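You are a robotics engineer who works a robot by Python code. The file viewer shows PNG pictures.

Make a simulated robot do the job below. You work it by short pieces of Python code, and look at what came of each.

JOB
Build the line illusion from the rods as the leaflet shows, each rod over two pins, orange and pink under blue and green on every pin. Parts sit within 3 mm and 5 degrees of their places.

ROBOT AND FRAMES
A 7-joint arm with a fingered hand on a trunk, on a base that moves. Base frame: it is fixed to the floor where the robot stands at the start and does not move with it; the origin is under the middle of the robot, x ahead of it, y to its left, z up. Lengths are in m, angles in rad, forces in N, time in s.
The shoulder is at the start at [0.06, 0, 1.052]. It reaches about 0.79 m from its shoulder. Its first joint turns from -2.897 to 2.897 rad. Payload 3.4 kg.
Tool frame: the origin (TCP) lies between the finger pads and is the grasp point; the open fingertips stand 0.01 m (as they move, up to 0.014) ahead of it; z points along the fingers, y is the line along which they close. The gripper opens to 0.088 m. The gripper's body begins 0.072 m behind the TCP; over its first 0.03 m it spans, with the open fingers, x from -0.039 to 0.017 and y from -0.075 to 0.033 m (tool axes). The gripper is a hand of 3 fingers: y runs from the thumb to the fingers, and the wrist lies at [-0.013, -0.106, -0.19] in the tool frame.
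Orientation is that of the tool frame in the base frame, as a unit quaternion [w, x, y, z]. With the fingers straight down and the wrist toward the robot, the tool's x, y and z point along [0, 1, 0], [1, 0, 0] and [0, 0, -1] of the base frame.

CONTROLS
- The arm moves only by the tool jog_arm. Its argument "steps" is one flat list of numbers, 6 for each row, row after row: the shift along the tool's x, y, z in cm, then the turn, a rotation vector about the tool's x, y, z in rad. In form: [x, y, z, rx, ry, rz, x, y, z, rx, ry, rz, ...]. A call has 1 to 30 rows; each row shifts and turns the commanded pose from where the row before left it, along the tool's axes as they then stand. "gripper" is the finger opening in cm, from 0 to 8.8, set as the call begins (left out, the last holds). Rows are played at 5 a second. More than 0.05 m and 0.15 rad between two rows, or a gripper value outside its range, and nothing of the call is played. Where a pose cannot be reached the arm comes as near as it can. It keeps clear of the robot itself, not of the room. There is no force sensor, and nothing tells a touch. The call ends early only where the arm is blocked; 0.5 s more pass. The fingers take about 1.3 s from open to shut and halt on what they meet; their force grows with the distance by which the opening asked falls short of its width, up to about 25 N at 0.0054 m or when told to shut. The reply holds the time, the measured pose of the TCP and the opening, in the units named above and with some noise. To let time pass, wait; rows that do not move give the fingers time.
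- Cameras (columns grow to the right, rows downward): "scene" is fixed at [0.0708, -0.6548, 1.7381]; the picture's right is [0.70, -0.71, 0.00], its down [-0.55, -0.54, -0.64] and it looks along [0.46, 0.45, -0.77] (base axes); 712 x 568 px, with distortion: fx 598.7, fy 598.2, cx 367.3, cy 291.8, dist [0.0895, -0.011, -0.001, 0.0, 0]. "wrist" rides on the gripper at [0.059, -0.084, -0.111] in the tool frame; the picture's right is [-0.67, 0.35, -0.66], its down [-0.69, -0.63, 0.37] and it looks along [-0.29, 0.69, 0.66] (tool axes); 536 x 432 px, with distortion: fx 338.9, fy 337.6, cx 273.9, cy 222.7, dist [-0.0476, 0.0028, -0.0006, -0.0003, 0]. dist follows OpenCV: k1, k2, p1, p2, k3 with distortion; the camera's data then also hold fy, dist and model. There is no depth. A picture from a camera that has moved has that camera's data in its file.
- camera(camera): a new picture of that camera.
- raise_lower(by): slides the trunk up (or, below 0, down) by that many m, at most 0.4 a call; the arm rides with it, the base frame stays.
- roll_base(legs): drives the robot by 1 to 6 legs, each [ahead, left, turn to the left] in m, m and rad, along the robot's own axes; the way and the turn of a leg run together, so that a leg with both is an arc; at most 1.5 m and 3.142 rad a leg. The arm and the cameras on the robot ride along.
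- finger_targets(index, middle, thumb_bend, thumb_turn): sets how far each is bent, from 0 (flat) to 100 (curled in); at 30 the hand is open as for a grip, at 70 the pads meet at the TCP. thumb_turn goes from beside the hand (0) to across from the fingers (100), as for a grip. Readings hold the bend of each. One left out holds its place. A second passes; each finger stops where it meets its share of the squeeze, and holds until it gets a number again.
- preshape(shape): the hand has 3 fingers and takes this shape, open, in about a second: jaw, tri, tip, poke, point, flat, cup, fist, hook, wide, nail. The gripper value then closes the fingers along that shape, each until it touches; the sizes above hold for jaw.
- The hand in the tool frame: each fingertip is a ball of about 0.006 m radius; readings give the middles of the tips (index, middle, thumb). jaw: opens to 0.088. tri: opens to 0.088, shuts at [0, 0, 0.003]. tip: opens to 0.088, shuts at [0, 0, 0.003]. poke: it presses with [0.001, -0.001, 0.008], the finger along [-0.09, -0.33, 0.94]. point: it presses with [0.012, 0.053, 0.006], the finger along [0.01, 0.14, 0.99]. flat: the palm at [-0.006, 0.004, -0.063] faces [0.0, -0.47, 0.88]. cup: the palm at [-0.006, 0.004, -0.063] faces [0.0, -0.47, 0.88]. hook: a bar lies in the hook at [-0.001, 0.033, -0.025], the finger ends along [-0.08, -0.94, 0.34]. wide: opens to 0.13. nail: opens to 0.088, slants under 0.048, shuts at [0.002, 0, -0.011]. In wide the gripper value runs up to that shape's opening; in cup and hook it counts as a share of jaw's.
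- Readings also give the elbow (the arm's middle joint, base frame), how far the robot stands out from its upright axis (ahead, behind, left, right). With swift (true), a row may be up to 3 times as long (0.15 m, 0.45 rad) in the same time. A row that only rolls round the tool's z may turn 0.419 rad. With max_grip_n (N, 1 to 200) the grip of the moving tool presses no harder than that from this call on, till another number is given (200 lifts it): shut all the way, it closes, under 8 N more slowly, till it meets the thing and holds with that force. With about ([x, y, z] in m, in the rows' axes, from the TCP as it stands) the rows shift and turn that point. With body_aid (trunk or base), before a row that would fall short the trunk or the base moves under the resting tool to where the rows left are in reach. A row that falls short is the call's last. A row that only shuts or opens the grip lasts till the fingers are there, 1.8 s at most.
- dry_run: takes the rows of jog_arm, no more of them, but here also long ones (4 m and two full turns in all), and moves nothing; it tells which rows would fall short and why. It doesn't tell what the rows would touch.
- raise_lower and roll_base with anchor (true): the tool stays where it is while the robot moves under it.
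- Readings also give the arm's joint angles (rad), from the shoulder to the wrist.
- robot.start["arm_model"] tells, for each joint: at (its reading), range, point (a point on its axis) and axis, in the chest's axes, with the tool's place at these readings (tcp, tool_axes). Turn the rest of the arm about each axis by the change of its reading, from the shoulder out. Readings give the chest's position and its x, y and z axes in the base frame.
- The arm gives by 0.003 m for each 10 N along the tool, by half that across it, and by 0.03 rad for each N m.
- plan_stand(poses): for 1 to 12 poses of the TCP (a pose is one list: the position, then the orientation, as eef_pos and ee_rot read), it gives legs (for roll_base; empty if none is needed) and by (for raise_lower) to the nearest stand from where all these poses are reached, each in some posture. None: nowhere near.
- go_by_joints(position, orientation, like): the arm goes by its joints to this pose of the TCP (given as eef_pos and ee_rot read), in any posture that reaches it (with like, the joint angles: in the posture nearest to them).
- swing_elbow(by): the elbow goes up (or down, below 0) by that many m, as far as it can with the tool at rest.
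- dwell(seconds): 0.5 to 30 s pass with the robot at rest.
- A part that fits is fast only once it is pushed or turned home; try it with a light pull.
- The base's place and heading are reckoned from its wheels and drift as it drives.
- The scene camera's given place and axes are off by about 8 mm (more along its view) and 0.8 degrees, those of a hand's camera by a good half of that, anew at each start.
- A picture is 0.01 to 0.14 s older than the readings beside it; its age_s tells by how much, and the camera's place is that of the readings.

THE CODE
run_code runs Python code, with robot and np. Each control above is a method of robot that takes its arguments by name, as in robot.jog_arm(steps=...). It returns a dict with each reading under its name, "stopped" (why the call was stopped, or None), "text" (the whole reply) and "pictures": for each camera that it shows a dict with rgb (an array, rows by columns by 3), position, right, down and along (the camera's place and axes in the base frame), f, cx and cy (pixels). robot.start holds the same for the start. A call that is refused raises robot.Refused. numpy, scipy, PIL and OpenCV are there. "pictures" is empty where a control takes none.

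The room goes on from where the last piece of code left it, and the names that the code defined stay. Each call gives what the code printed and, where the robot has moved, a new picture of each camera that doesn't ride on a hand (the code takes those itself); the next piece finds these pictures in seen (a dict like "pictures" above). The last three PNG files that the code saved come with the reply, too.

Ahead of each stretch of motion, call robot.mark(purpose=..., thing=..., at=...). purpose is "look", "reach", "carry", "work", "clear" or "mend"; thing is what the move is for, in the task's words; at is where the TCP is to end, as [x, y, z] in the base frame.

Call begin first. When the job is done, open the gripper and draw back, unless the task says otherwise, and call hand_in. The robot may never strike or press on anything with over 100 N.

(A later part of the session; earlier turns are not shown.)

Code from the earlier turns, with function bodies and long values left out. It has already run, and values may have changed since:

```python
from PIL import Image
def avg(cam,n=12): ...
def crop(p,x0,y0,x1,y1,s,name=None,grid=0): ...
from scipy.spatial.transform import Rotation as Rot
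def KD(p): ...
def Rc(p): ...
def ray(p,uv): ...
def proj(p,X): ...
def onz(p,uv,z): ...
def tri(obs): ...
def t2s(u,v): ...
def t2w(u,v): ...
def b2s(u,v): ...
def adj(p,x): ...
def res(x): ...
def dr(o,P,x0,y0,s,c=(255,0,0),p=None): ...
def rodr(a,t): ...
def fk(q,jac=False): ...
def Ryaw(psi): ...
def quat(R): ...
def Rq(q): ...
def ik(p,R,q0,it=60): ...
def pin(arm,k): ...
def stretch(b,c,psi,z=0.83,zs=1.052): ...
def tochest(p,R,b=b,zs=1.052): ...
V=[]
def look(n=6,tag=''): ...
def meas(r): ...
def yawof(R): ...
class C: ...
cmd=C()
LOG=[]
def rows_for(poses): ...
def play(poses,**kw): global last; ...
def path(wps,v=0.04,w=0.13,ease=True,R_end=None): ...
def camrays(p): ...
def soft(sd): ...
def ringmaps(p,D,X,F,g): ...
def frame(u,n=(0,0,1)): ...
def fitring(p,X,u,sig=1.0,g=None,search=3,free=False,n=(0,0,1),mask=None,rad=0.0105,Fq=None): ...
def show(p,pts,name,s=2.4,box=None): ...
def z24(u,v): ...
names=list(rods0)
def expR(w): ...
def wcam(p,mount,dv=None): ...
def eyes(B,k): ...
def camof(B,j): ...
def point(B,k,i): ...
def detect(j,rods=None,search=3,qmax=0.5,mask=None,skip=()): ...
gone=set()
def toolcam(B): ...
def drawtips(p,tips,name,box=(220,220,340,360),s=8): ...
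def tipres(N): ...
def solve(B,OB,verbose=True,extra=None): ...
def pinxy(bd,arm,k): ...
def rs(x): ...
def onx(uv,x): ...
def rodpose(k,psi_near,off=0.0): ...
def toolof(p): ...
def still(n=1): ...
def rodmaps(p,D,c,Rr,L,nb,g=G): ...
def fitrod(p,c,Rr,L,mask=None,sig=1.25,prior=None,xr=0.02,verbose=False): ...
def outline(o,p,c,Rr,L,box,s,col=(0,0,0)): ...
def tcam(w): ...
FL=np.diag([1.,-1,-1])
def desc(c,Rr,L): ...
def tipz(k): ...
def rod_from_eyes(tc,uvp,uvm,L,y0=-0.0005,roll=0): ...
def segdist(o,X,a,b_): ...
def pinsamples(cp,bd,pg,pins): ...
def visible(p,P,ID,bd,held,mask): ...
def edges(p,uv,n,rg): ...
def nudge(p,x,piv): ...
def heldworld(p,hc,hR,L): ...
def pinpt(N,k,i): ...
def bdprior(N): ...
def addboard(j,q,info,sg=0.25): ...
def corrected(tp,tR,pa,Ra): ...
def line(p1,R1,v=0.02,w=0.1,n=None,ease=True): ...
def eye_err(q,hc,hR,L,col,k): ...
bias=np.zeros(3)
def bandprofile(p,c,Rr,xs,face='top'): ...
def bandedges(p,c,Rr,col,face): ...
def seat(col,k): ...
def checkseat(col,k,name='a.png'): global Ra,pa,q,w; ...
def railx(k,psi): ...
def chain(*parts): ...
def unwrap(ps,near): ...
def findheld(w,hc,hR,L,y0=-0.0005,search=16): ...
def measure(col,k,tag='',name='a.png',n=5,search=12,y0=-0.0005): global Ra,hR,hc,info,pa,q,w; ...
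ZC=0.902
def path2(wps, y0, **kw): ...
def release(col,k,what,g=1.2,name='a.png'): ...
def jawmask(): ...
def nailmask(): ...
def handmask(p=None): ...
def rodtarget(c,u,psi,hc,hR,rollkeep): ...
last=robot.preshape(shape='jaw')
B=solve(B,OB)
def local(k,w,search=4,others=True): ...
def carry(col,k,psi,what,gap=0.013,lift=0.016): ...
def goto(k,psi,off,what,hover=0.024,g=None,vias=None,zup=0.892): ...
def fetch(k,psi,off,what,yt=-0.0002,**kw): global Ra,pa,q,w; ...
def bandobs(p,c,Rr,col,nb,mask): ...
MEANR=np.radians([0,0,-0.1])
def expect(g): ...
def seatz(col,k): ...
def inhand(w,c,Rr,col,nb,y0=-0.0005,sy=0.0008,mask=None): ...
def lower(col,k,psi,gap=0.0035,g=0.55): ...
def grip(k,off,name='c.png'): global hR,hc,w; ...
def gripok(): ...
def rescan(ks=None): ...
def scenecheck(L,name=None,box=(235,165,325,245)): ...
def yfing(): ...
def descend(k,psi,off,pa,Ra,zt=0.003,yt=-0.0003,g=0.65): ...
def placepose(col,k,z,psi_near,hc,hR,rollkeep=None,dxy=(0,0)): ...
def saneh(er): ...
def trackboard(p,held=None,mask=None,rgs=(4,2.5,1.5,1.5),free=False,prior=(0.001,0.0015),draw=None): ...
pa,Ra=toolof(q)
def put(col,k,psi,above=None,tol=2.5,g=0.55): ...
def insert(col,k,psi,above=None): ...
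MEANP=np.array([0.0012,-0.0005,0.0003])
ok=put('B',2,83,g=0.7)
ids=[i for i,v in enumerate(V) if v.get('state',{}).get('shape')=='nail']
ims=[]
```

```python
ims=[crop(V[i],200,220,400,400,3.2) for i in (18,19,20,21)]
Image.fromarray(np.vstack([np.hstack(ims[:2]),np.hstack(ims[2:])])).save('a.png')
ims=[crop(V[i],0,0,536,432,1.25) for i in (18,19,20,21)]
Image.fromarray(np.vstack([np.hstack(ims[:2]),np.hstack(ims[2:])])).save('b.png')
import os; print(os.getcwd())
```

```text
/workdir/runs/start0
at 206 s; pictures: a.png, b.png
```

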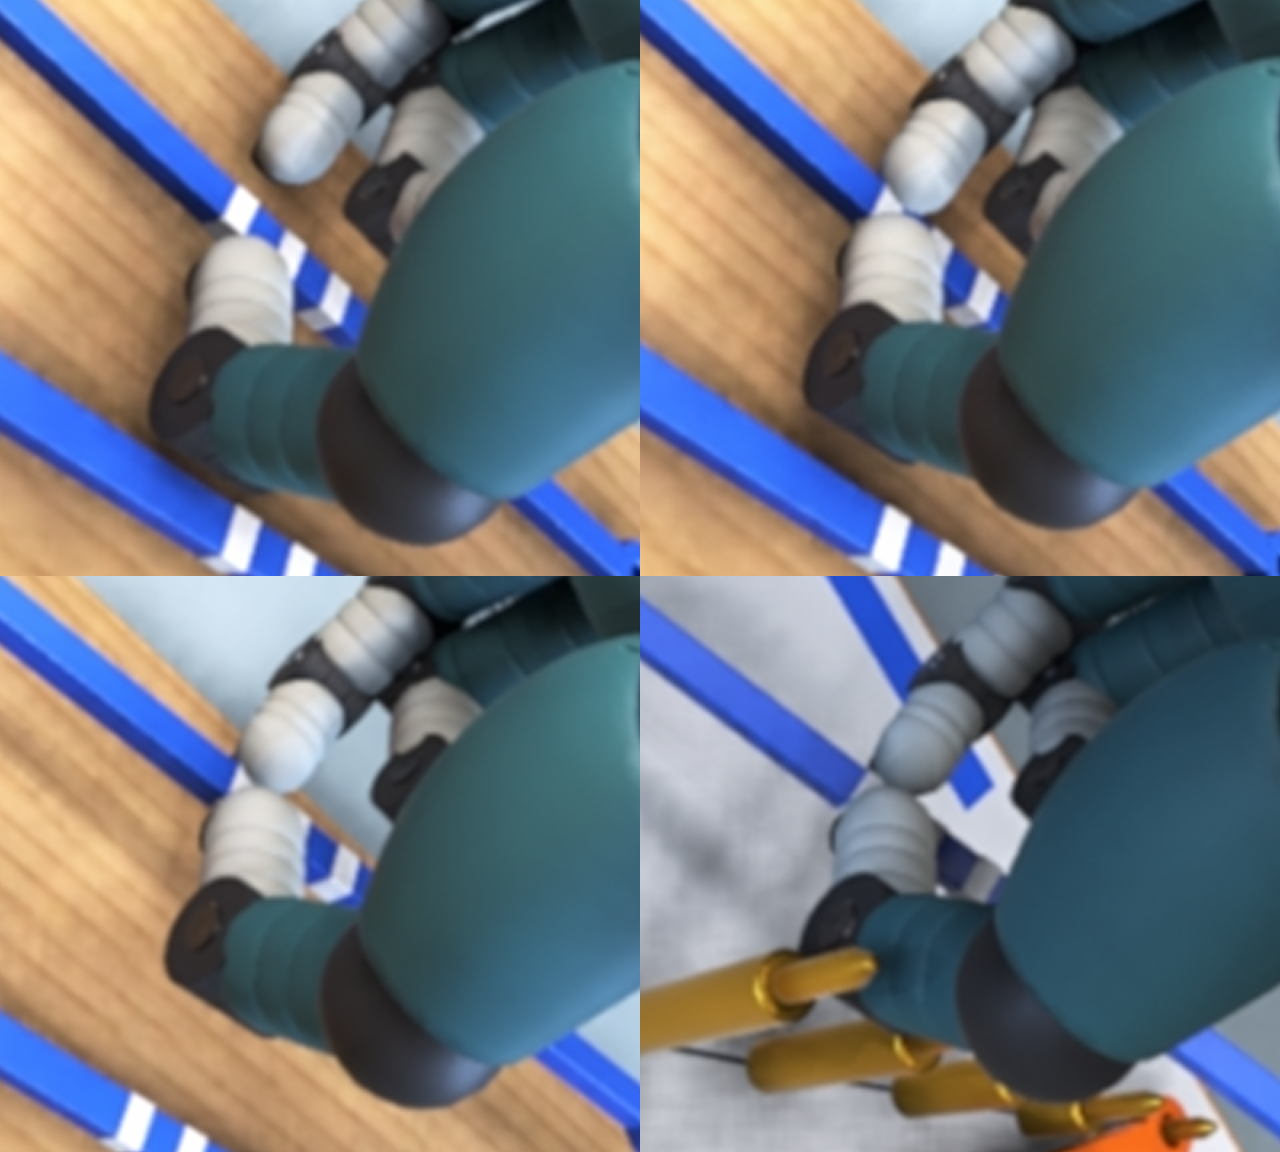

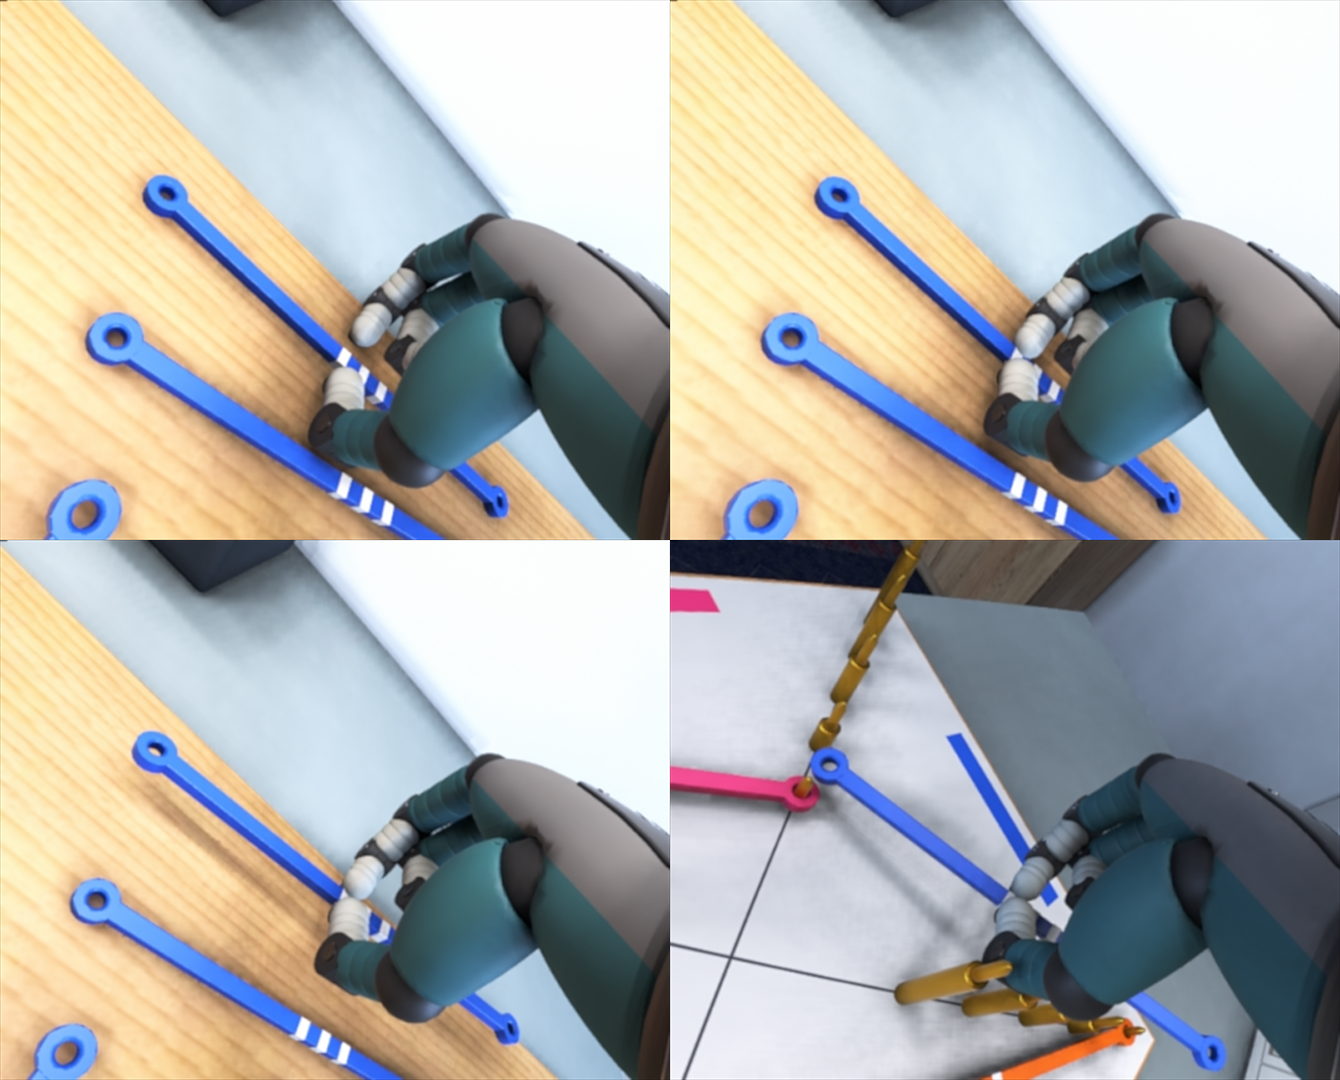

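```python
for i,(cp_,cR_,p_,R_) in enumerate(LOG):
    if p_[0]>0.74 and p_[1]<-0.3: print(i,cp_.round(4),p_.round(4),((p_-cp_)*1000).round(1),np.degrees(Rot.from_matrix(R_@cR_.T).as_rotvec()).round(2), np.degrees(Rot.from_matrix(Ryaw(yawof(cR_)).T@cR_).as_rotvec()).round(2))
print(bias,MEANP,MEANR,B['z'],ZC)
for i,v in enumerate(V):
    s=v.get('state')
    if s and s.get('shape')=='jaw' and s['finger_gap']<0.008: print(i,v['tag'],s['clock'],s['finger_gap'],s['bend'],(np.array(s['fingertips'])*1000).round(1).tolist())
```

```text
18 [ 0.7591 -0.3668  0.8459] [ 0.7606 -0.3676  0.847 ] [ 1.5 -0.8  1.1] [-0.03 -0.32  0.08] [0. 0. 0.]
19 [ 0.7597 -0.3643  0.8036] [ 0.7607 -0.3648  0.8046] [ 1.  -0.5  1. ] [-0.19 -0.31  0.15] [0. 0. 0.]
20 [ 0.7592 -0.3642  0.8021] [ 0.7615 -0.3656  0.8027] [ 2.3 -1.4  0.6] [-0.19 -0.31  0.15] [0. 0. 0.]
21 [ 0.7592 -0.3642  0.8021] [ 0.7615 -0.3653  0.8027] [ 2.3 -1.1  0.6] [-0.19 -0.31  0.15] [0. 0. 0.]
22 [ 0.7592 -0.3642  0.8261] [ 0.7621 -0.3658  0.8272] [ 2.9 -1.6  1.1] [-0.19 -0.31  0.15] [0. 0. 0.]
[0. 0. 0.] [ 0.0012 -0.0005  0.0003] [ 0.      0.     -0.0017] [0.8108 0.819 ] 0.902
5 grip 9.6 0.0005 [69.0, 69.0, 69.0, 100.0] [[5.1, 5.6, 3.4], [-9.1, 6.7, 4.6], [0.3, -7.0, 2.3]]
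6 O0 high 15.2 0.0013 [70.0, 69.0, 69.0, 100.0] [[4.2, 6.1, 2.8], [-9.3, 6.0, 4.2], [0.3, -7.0, 2.3]]
7 O0 low 16.5 0.0013 [70.0, 69.0, 69.0, 100.0] [[4.2, 6.1, 2.8], [-9.3, 6.0, 4.2], [0.3, -7.0, 2.3]]
8 O0 low2 17.3 0.0013 [70.0, 69.0, 69.0, 100.0] [[4.2, 6.1, 2.8], [-9.3, 6.0, 4.2], [0.3, -7.0, 2.3]]
9 O0 in 18.3 0.0013 [70.0, 69.0, 69.0, 100.0] [[4.2, 6.1, 2.8], [-9.3, 6.0, 4.2], [0.3, -7.0, 2.3]]
12 grip P3a 26.7 0.0004 [68.0, 69.0, 70.0, 100.0] [[5.0, 7.1, 4.8], [-8.4, 6.6, 2.9], [0.5, -7.1, 2.8]]
13 P0 high 30.1 0.0005 [69.0, 69.0, 69.0, 100.0] [[4.4, 5.5, 3.5], [-8.4, 6.6, 2.9], [0.5, -7.1, 2.8]]
14 P0 low 30.8 0.0005 [69.0, 69.0, 69.0, 100.0] [[4.4, 5.5, 3.5], [-8.4, 6.6, 2.9], [0.5, -7.1, 2.8]]
15 P0 in 32.0 0.0005 [69.0, 69.0, 69.0, 100.0] [[4.4, 5.5, 3.5], [-8.4, 6.6, 2.9], [0.5, -7.1, 2.8]]
26 grip B3c 61.3 0.0011 [70.0, 69.0, 70.0, 100.0] [[4.4, 7.2, 3.2], [-9.2, 7.2, 3.0], [-0.2, -6.9, 2.9]]
27 B0 high 65.7 0.0019 [69.0, 69.0, 69.0, 100.0] [[4.7, 6.6, 2.9], [-9.4, 7.3, 3.4], [-1.3, -8.1, 1.9]]
28 B0 low 66.5 0.0019 [69.0, 69.0, 69.0, 100.0] [[4.7, 6.6, 2.9], [-9.4, 7.3, 3.4], [-1.3, -8.1, 1.9]]
29 B0 in 67.6 0.0018 [70.0, 69.0, 69.0, 100.0] [[4.6, 6.1, 3.6], [-9.4, 7.3, 3.4], [-1.3, -8.1, 1.9]]
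32 grip G3b 78.9 0.002 [69.0, 69.0, 69.0, 100.0] [[4.5, 4.8, 2.4], [-8.5, 6.4, 3.2], [-0.2, -7.1, 2.2]]
33 G0 high 83.6 0.0019 [70.0, 69.0, 69.0, 100.0] [[4.5, 4.8, 2.4], [-8.5, 6.4, 3.2], [-0.2, -7.1, 2.2]]
34 low 84.5 0.0019 [70.0, 69.0, 69.0, 100.0] [[4.5, 4.8, 2.4], [-8.5, 6.4, 3.2], [-0.2, -7.1, 2.2]]
35 in 85.4 0.0019 [70.0, 69.0, 69.0, 100.0] [[4.5, 4.8, 2.4], [-8.5, 6.4, 3.2], [0.0, -8.7, 1.9]]
38 grip O2a 92.0 0.0013 [69.0, 70.0, 69.0, 100.0] [[4.4, 7.7, 2.8], [-9.3, 6.2, 4.6], [0.5, -7.6, 2.2]]
39 high 96.9 0.0009 [69.0, 70.0, 69.0, 100.0] [[4.4, 7.7, 2.8], [-8.7, 5.9, 2.8], [0.5, -7.6, 2.2]]
40 low 97.8 0.001 [70.0, 70.0, 69.0, 100.0] [[3.4, 6.0, 3.2], [-9.8, 6.1, 3.0], [-0.9, -8.1, 1.5]]
41 low again 97.8 0.001 [70.0, 70.0, 69.0, 100.0] [[3.4, 6.0, 3.2], [-9.8, 6.1, 3.0], [-0.9, -8.1, 1.5]]
42 low 98.3 0.001 [70.0, 70.0, 69.0, 100.0] [[3.4, 6.0, 3.2], [-9.8, 6.1, 3.0], [-0.9, -8.1, 1.5]]
43 in 99.4 0.0011 [70.0, 70.0, 69.0, 100.0] [[3.4, 6.0, 3.2], [-9.8, 6.1, 3.0], [-0.9, -8.1, 1.5]]
46 grip P2a 107.3 0.0007 [69.0, 69.0, 70.0, 100.0] [[4.8, 6.8, 4.2], [-8.9, 6.8, 3.1], [-0.5, -6.9, 2.1]]
47 high 111.3 0.0002 [69.0, 69.0, 70.0, 100.0] [[3.6, 6.8, 3.4], [-9.7, 6.8, 4.2], [-1.2, -6.1, 2.3]]
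48 low 112.8 0.0002 [69.0, 69.0, 70.0, 100.0] [[3.6, 6.8, 3.4], [-9.7, 6.8, 4.2], [-1.2, -6.1, 2.3]]
49 in 113.9 0.0001 [70.0, 69.0, 70.0, 100.0] [[3.6, 5.7, 2.9], [-9.7, 6.8, 4.2], [-1.2, -6.1, 2.3]]
52 grip B2a 121.9 0.003 [70.0, 70.0, 68.0, 100.0] [[5.3, 6.1, 3.5], [-8.8, 5.7, 2.8], [0.2, -8.0, 2.4]]
53 high 126.2 0.003 [70.0, 70.0, 68.0, 100.0] [[6.1, 4.8, 3.0], [-9.7, 5.2, 2.8], [0.2, -8.0, 2.4]]
54 low 127.6 0.0034 [70.0, 70.0, 68.0, 100.0] [[5.8, 6.4, 2.8], [-9.5, 6.9, 3.4], [0.2, -8.0, 2.4]]
55 low 128.4 0.0034 [70.0, 70.0, 68.0, 100.0] [[2.9, 6.2, 2.7], [-9.5, 6.9, 3.4], [0.2, -8.0, 2.4]]
56 low 129.1 0.0034 [70.0, 70.0, 68.0, 100.0] [[2.9, 6.2, 2.7], [-9.5, 6.9, 3.4], [0.2, -8.0, 2.4]]
57 in 130.1 0.0026 [70.0, 70.0, 68.0, 100.0] [[2.9, 6.2, 2.7], [-9.5, 6.9, 3.4], [0.2, -8.0, 2.4]]
60 grip G2a 136.9 0.0025 [70.0, 69.0, 68.0, 100.0] [[5.6, 6.1, 3.4], [-9.0, 7.0, 3.0], [-0.5, -6.9, 1.9]]
61 high 139.8 0.0011 [70.0, 70.0, 70.0, 100.0] [[4.6, 6.5, 2.9], [-9.0, 7.0, 3.0], [-1.4, -7.6, 3.4]]
62 low 140.6 0.0011 [70.0, 70.0, 70.0, 100.0] [[5.0, 6.3, 2.4], [-9.0, 7.0, 3.0], [-1.4, -7.6, 3.4]]
63 in 141.7 0.0013 [70.0, 69.0, 69.0, 100.0] [[5.0, 6.3, 2.4], [-9.0, 7.0, 3.0], [0.0, -7.2, 2.0]]
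66 grip O1 149.5 0.0022 [70.0, 70.0, 68.0, 100.0] [[5.5, 5.6, 3.3], [-9.2, 6.8, 2.5], [0.1, -8.3, 2.6]]
67 high 154.1 0.0019 [70.0, 70.0, 68.0, 100.0] [[5.5, 5.5, 2.7], [-9.3, 5.9, 3.2], [0.1, -8.3, 2.6]]
68 low 155.0 0.0019 [70.0, 70.0, 68.0, 100.0] [[5.5, 5.5, 2.7], [-9.3, 5.9, 3.2], [0.1, -8.3, 2.6]]
69 in 156.0 0.0021 [70.0, 70.0, 68.0, 100.0] [[5.5, 5.5, 2.7], [-8.8, 5.4, 2.9], [0.0, -7.8, 2.3]]
72 grip P1 164.8 0.002 [69.0, 69.0, 68.0, 100.0] [[3.5, 6.1, 4.0], [-10.4, 7.2, 3.1], [0.2, -6.8, 1.8]]
73 high 170.2 0.0005 [69.0, 69.0, 70.0, 100.0] [[6.1, 5.5, 3.6], [-8.9, 6.6, 3.7], [1.3, -6.3, 3.0]]
74 low 170.9 0.0004 [69.0, 69.0, 70.0, 100.0] [[6.1, 5.5, 3.6], [-8.9, 6.6, 3.7], [1.3, -6.3, 3.0]]
75 in 171.9 0.0004 [69.0, 69.0, 70.0, 100.0] [[6.1, 5.5, 3.6], [-8.9, 6.6, 3.7], [1.3, -6.3, 3.0]]
78 grip G1 179.9 0.0 [69.0, 68.0, 70.0, 100.0] [[4.9, 5.6, 3.1], [-10.1, 8.5, 3.1], [0.4, -6.4, 3.0]]
79 high 184.0 0.0 [68.0, 68.0, 70.0, 100.0] [[4.9, 5.6, 3.1], [-10.1, 7.3, 3.8], [0.4, -6.4, 3.0]]
80 low 184.8 0.0 [68.0, 69.0, 70.0, 100.0] [[4.9, 5.6, 3.1], [-8.5, 7.3, 3.3], [0.4, -6.4, 3.0]]
81 low 185.4 0.0 [68.0, 69.0, 70.0, 100.0] [[4.9, 5.6, 3.1], [-8.5, 7.3, 3.3], [0.4, -6.4, 3.0]]
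82 in 186.5 0.0 [68.0, 69.0, 70.0, 100.0] [[4.9, 5.6, 3.1], [-8.5, 7.3, 3.3], [0.4, -6.4, 3.0]]
85 grip B1 194.9 0.0025 [70.0, 70.0, 67.0, 100.0] [[3.6, 5.0, 3.3], [-9.8, 5.8, 3.2], [-0.6, -8.3, 2.4]]
86 high 201.9 0.0029 [70.0, 70.0, 67.0, 100.0] [[4.0, 5.4, 2.9], [-10.4, 6.4, 2.4], [-0.5, -9.2, 2.3]]
87 low 203.7 0.0029 [70.0, 70.0, 67.0, 100.0] [[4.0, 5.4, 2.9], [-10.4, 6.4, 2.4], [-0.5, -9.2, 2.3]]
88 in 204.7 0.0028 [70.0, 70.0, 67.0, 100.0] [[4.1, 4.1, 3.1], [-8.5, 5.4, 2.6], [-0.5, -9.2, 2.3]]
at 206 s; pictures: none, as the robot has not moved
```

```python
MODE='nail'; L=B['L'][2]; ims=[]
h0,R0=np.array([0.008,-0.001,-0.008]),FL
for i in (19,20,21,23):
    try:
        wv=V[i]; h0,R0=findheld(wv,h0,R0,L,-0.0015,search=34 if i==21 else 14); h0,R0,ii=inhand(wv,h0,R0,'B',3,-0.0015); print(i,desc(h0,R0,L),ii)
    except Exception as e: print(i,'fail',e)
    box=(60,100,480,432); o=crop(wv,*box,1.6); outline(o,tcam(wv),h0,R0,L,box,1.6); ims.append(o)
MODE='jaw'
Image.fromarray(np.vstack([np.hstack(ims[:2]),np.hstack(ims[2:])])).save('a.png')
ims=[crop(V[i],230,250,330,350,6.4) for i in (19,20,21,23)]
Image.fromarray(np.vstack([np.hstack(ims[:2]),np.hstack(ims[2:])])).save('b.png')
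```

```text
19 c [-5.5 -1.6 -7.4] roll/pitch/yaw [-1.28  0.06 -0.73] ends [-94.1  -0.5  -7.4  83.   -2.7  -7.5] {'q': [0.16, 0.15], 'bands': 3, 'res': [1.1, -0.2, 0.4, -0.7, -0.3], 'uv': [398.4, 398.0, 133.7, 158.1]}
20 c [-5.6 -1.8 -7.3] roll/pitch/yaw [ 0.52 -2.5  -3.2 ] ends [-94.    3.2 -11.1  82.7  -6.7  -3.4] {'q': [0.23, 0.18], 'bands': 3, 'res': [0.5, -0.7, 0.8, -0.6, -0.8], 'uv': [405.1, 391.0, 123.7, 169.3]}
21 c [-17.2   0.5 -21.2] roll/pitch/yaw [ 6.59  3.64 -7.8 ] ends [-104.7   12.2  -14.9   70.4  -11.2  -27.4] {'q': [0.51, 0.54], 'bands': 0, 'res': [5.1, -0.3], 'uv': [423.1, 385.2, 169.5, 168.4]}
23 c [-17.4   1.  -20.4] roll/pitch/yaw [ 16.44   0.27 -10.46] ends [-104.5   16.8  -17.7   69.6  -14.8  -23.1] {'q': [0.29, 0.54], 'bands': 0, 'res': [3.0, -0.7], 'uv': [428.0, 376.8, 159.4, 181.8]}
at 206 s; pictures: a.png, b.png
```

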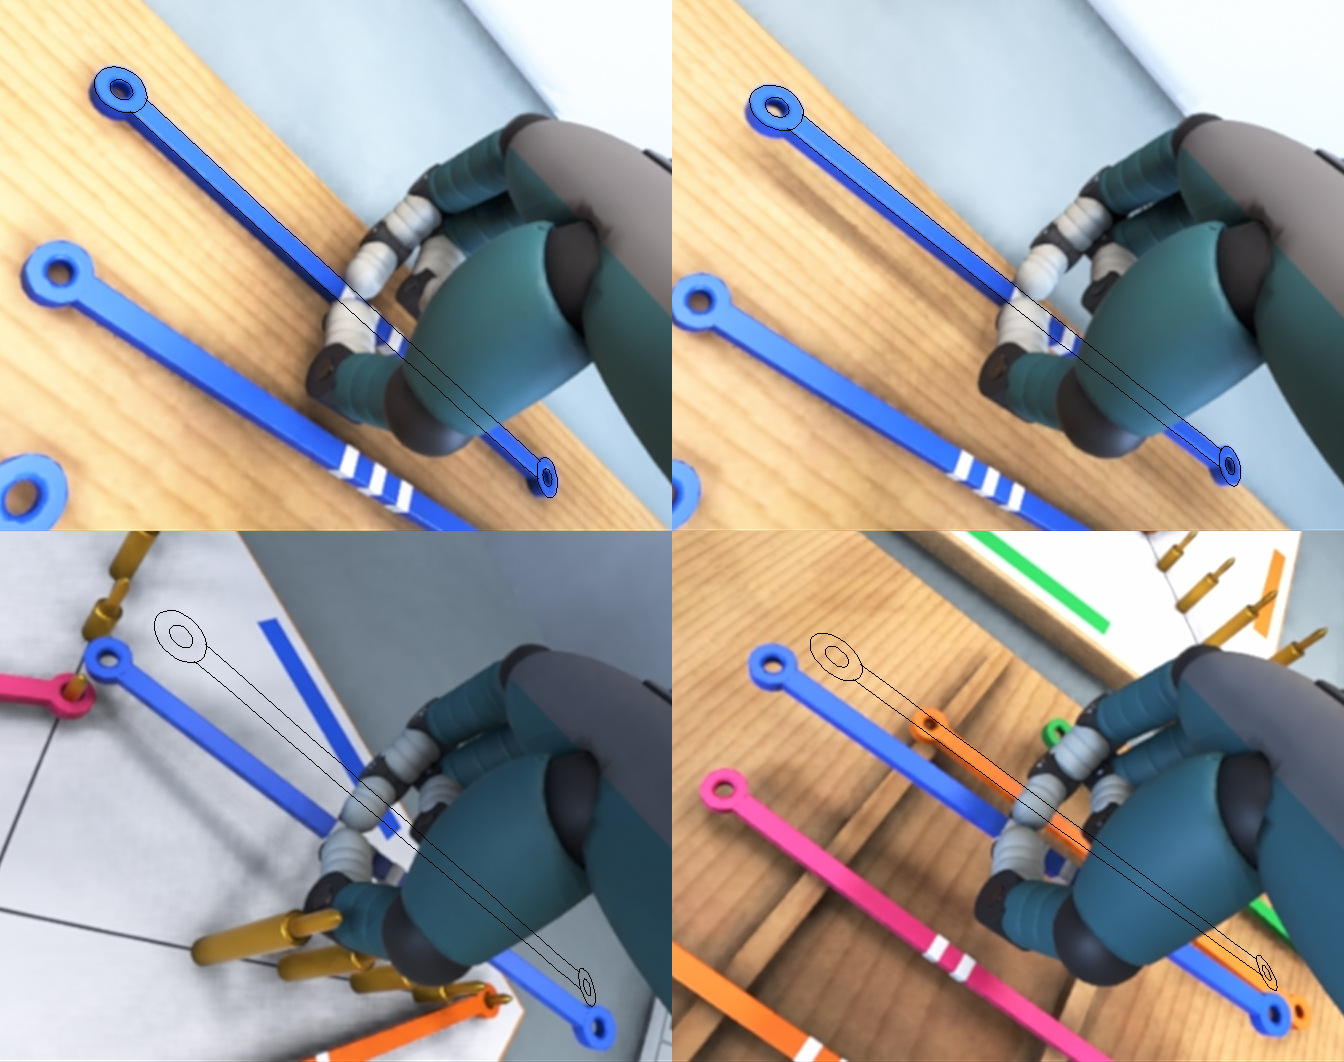

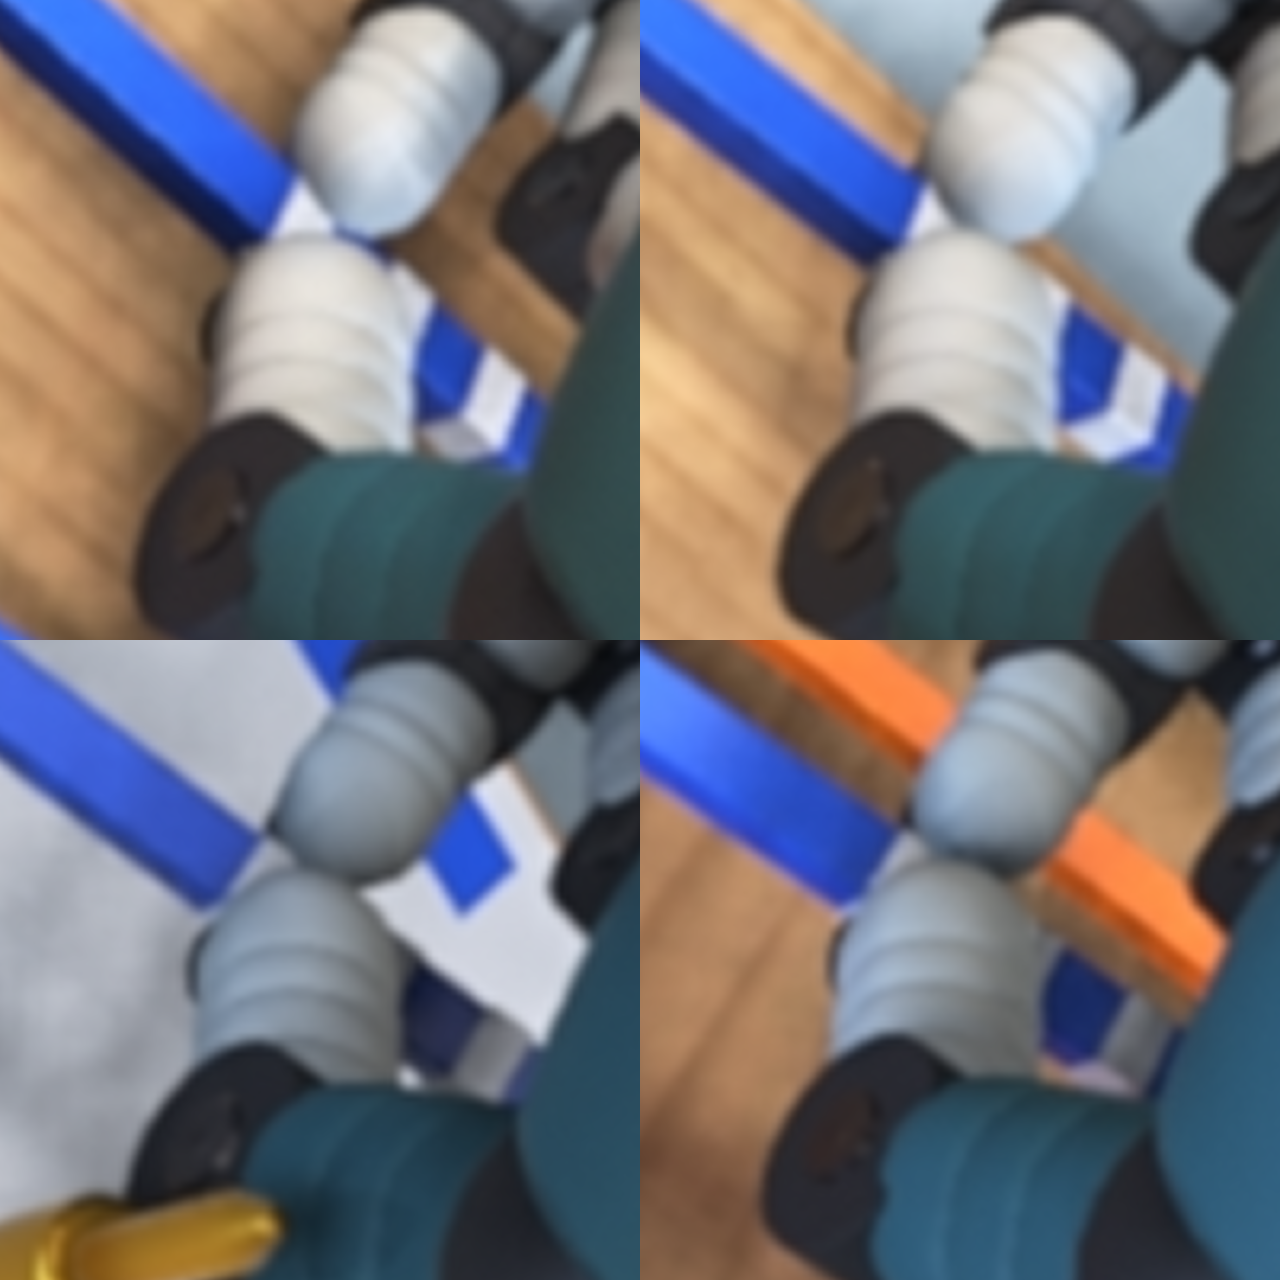

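```python
print(tipz(4),tipz(3))
fetch('O2b',-9,0.006,'medium orange rod',hover=0.026)
```

```text
0.8790557908706329 0.8685123458488566
t 210.4 at [ 0.4609 -0.4725  0.8376] yaw -8.92 err mm [ 0.6 -1.4  0.8] deg [ 0.15 -0.17  0.02] gap 0.0126 stop None
 local: [(('O2b', 0), [-0.1, 0.1]), (('O2b', 1), [-0.0, -0.1])] 6 rod in tool [ 89.2  -1.1  26.4 -74.1  -1.   26.3] act-cmd [ 0.7 -1.7  0.4]
[[0.0048, 0.0114, 0.0028], [-0.0094, 0.0122, 0.003], [-0.0003, -0.0134, 0.0019]]
at 210 s; pictures: scene, c.png
```

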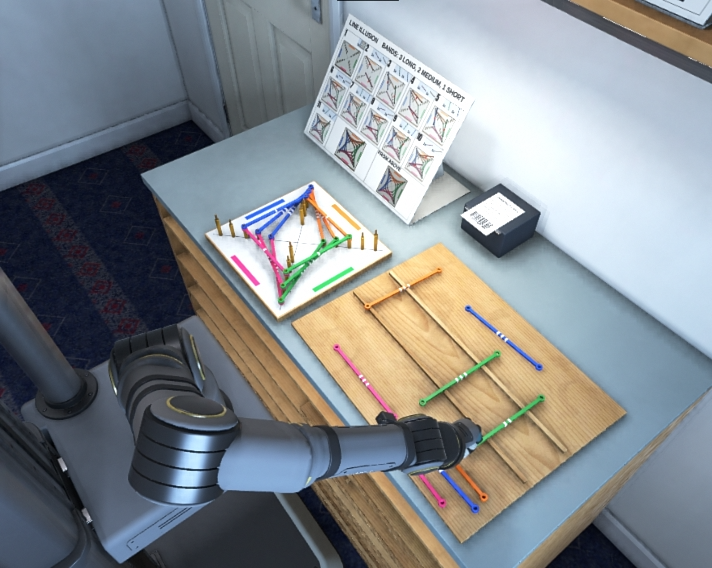

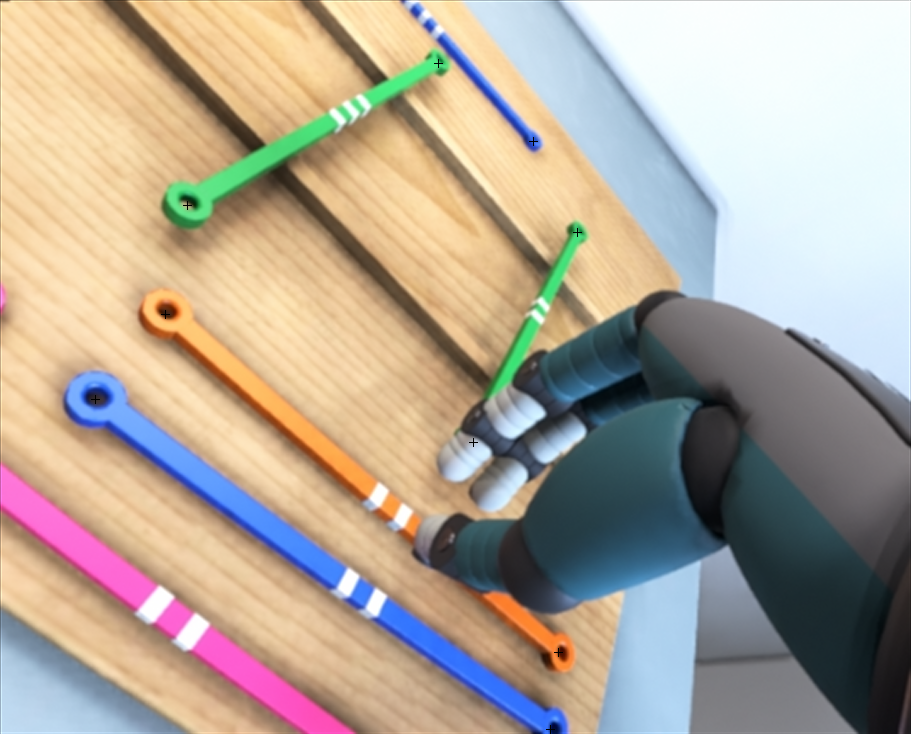

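```python
def descflat(k,psi,off,pa,Ra,zt=0.003,yt=-0.0005,g=0.7,tilt=-2.0):
    c,ps=rodpose(k,psi,off); e=eyes(B,k); u=e[1]-e[0]; u*=np.sign(u@Ryaw(ps)[:,0]); R=frame(u,(0,0,-1))@expR([np.radians(tilt),0,0])
    dp,dr_=expect(g); z0=0.0065
    tp=c-R@[0,yt,z0]-[0,0,z0-zt]
    cp_=tp-dp; cR_=expR([0,0,-dr_[2]])@R; d=cp_-cmd.p; p0=cmd.p.copy()
    play([(p0+d*[0.8,0.8,0.38],cR_),(p0+d*[1,1,0.72],cR_),(p0+d*[1,1,0.88],cR_),(cp_,cR_)])
descflat('O2b',-9,0.006,pa,Ra,zt=0.003)
w=look(4,'down O2b'); q,pa,Ra=local('O2b',w,search=6); print(last['fingertips'],np.degrees(Rot.from_matrix(Ra@cmd.R.T).as_rotvec()).round(2))
Image.fromarray(crop(w,100,120,440,432,3)).save('c.png')
```

```text
t 211.5 at [ 0.4609 -0.4701  0.819 ] yaw -9.08 err mm [ 1.2 -0.3  5.5] deg [-0.01 -0.11 -0.2 ] gap 0.0127 stop None
 local: [(('O2b', 0), [-0.0, -0.0]), (('O2b', 1), [-0.0, -0.0])] 6 rod in tool [ 87.7  -1.4   7.  -75.6  -0.9   7.5] act-cmd [ 1.5 -1.4  4.6]
[[0.0048, 0.0114, 0.0028], [-0.0094, 0.0122, 0.003], [-0.0003, -0.0134, 0.0019]] [-0.19 -0.08 -0.24]
at 211 s; pictures: scene, c.png
```

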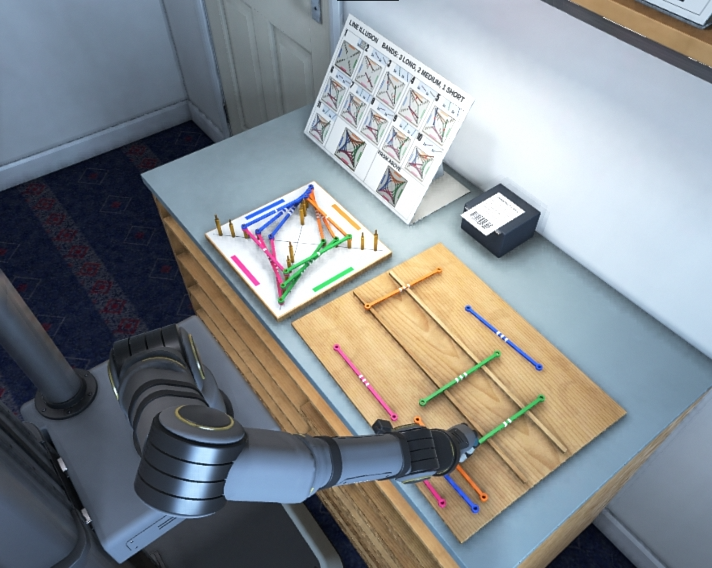

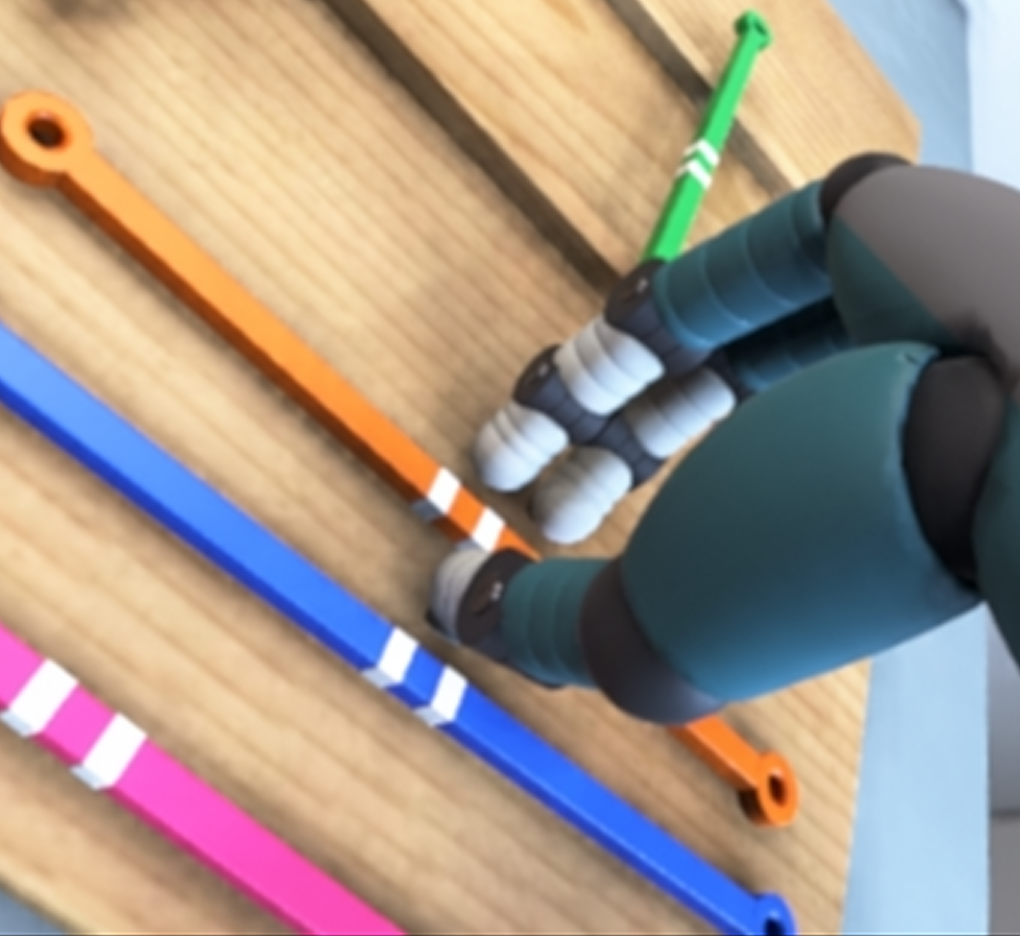

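```python
play([(cmd.p+[0,0,0.0036],cmd.R)]); 
play(still(1),gripper=0,max_grip_n=3); L=B['L'][1]
w=look(4,'grip O2b'); hc,hR=findheld(w,np.array([0.006,-0.001,0.007]),FL,L,search=12); hc,hR,ii=inhand(w,hc,hR,'O',2,yfing()); print(' grip:',desc(hc,hR,L),ii,last['fingertips'])
box=(100,120,440,432); o=crop(w,*box,3.0); outline(o,tcam(w),hc,hR,L,box,3.0); Image.fromarray(o).save('c.png')
```

```text
t 211.9 at [ 0.4595 -0.4715  0.8182] yaw -9.08 err mm [-0.2 -1.7  1.1] deg [ 0.    0.05 -0.2 ] gap 0.0127 stop None
t 212.9 at [ 0.4603 -0.4702  0.8188] yaw -9.08 err mm [ 0.6 -0.4  1.7] deg [-0.01 -0.11 -0.2 ] gap 0.0 stop None
 grip: c [ 6.  -3.9  8. ] roll/pitch/yaw [ 1.97  0.19 -0.45] ends [-75.6  -3.2   8.3  87.7  -4.5   7.7] {'q': [0.24, 0.3], 'bands': 2, 'res': [2.2, -2.0, 0.1, -0.2], 'uv': [353.5, 386.7, 107.8, 170.9]} [[0.0044, 0.0022, 0.0035], [-0.0089, 0.0047, 0.0032], [0.0001, -0.009, 0.0028]]
at 213 s; pictures: scene, c.png
```

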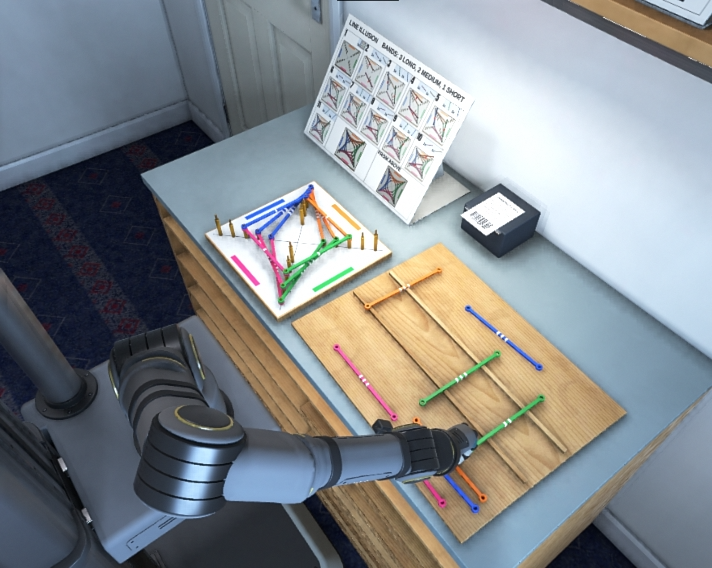

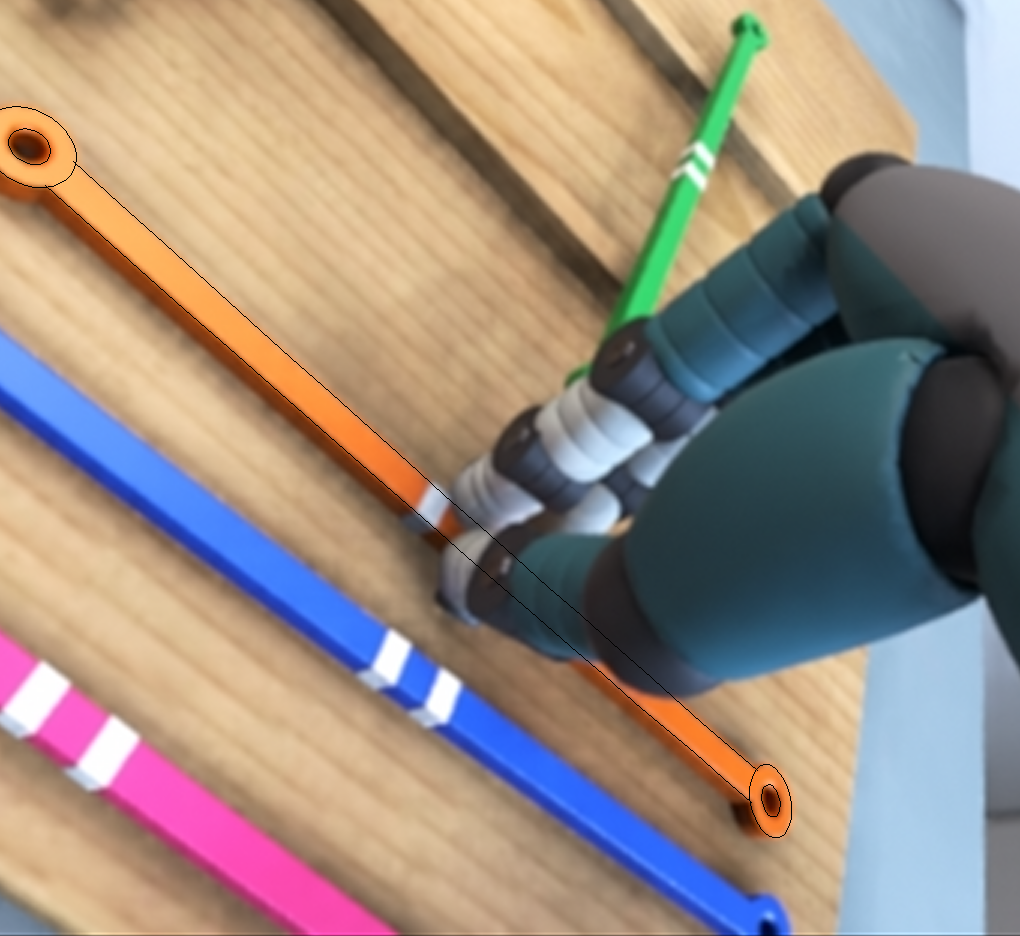

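```python
robot.mark(purpose='carry',thing='medium orange rod',at=[float(x) for x in cmd.p+[0,0,0.008]])
play([(cmd.p+[0,0,0.008],cmd.R)])
w=look(4,'lift O2b'); hc,hR=findheld(w,hc,hR,L,yfing(),search=18); hc,hR,ii=inhand(w,hc,hR,'O',2,yfing()); print(' lift:',desc(hc,hR,L),ii,last['fingertips'])
box=(60,120,440,432); o=crop(w,*box,3.0); outline(o,tcam(w),hc,hR,L,box,3.0); Image.fromarray(o).save('c.png')
```

```text
t 214.6 at [ 0.461  -0.4699  0.8251] yaw -9.08 err mm [ 1.3 -0.1 -0. ] deg [-0.09 -0.02 -0.2 ] gap 0.0 stop None
 lift: c [ 6.7 -2.2 16.9] roll/pitch/yaw [ 1.39 -2.33  1.19] ends [-74.8  -3.8  13.6  88.3  -0.5  20.3] {'q': [0.25, 0.32], 'bands': 0, 'res': [3.4, -1.4], 'uv': [344.8, 387.6, 103.7, 178.8]} [[0.0044, 0.0022, 0.0035], [-0.0089, 0.0033, 0.0035], [-0.0011, -0.0056, 0.0023]]
at 215 s; pictures: scene, c.png
```

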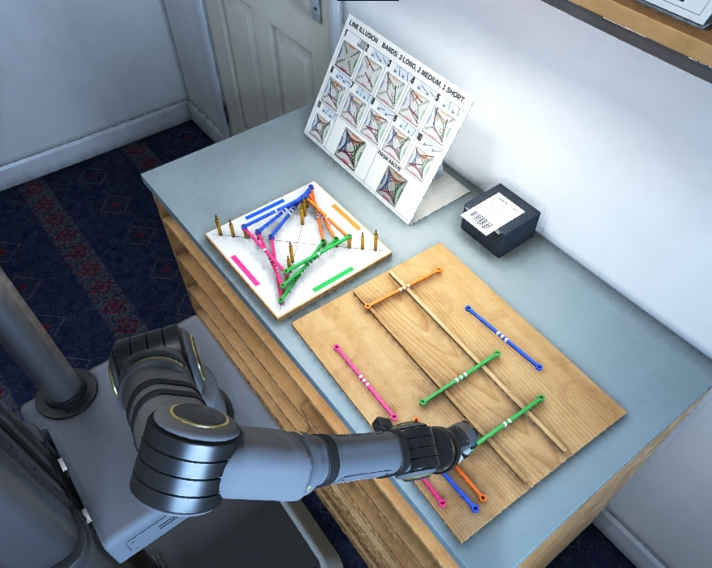

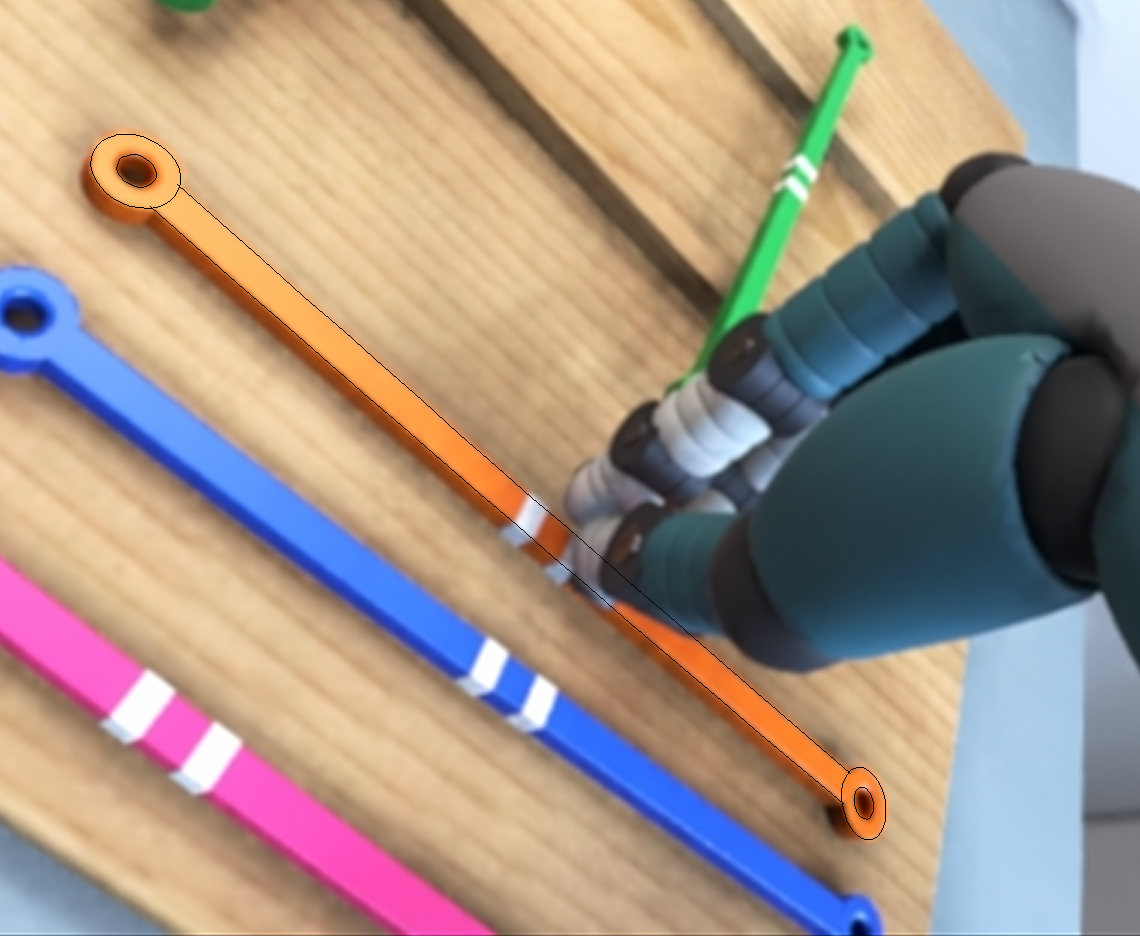

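```python
k='P2b'; off=-0.004
c,ps=rodpose(k,-9,off); robot.mark(purpose='reach',thing='medium pink rod',at=[float(x) for x in c-[0,0,0.008]])
p0=cmd.p.copy(); play(path2([(p0+(c-p0)*[0.15,0.15,0]+[0,0,0.014],cmd.psi),(c+[0,0,0.036],ps)],cmd.psi,v=0.03)); cmd.psi=ps
last=robot.preshape(shape='nail'); MODE='nail'
p0=cmd.p.copy(); play([(p0-[0,0,a],cmd.R) for a in (0.001,0.002,0.004,0.008,0.014,0.020)],gripper=1.4)
w=look(4,'hover '+k); q,pa,Ra=local(k,w,search=6); print(last['fingertips'])
_=show(q,[(u_,(0,0,0)) for kk in names if kk not in gone for u_ in proj(q,eyes(B,kk))],'c.png',1.9)
```

```text
t 215.9 at [ 0.4117 -0.4197  0.8468] yaw -10.87 err mm [ 0.9  1.7 -0. ] deg [ 0.    0.   -0.08] gap 0.0 stop None
t 218.9 at [ 0.4138 -0.422   0.8272] yaw -10.87 err mm [ 3.  -0.6  0.4] deg [ 0.    0.   -0.08] gap 0.0179 stop None
 local: [(('P2b', 0), [-0.0, 0.1]), (('O2b', 0), [1.9, -2.5])] 6 rod in tool [ 78.   -2.   17.1 -85.3  -2.1  16.8] act-cmd [ 1.9 -0.8  1. ]
[[0.0021, 0.0132, -0.0118], [-0.0077, -0.0025, -0.0398], [0.0006, -0.0164, -0.0109]]
at 219 s; pictures: scene, c.png
```

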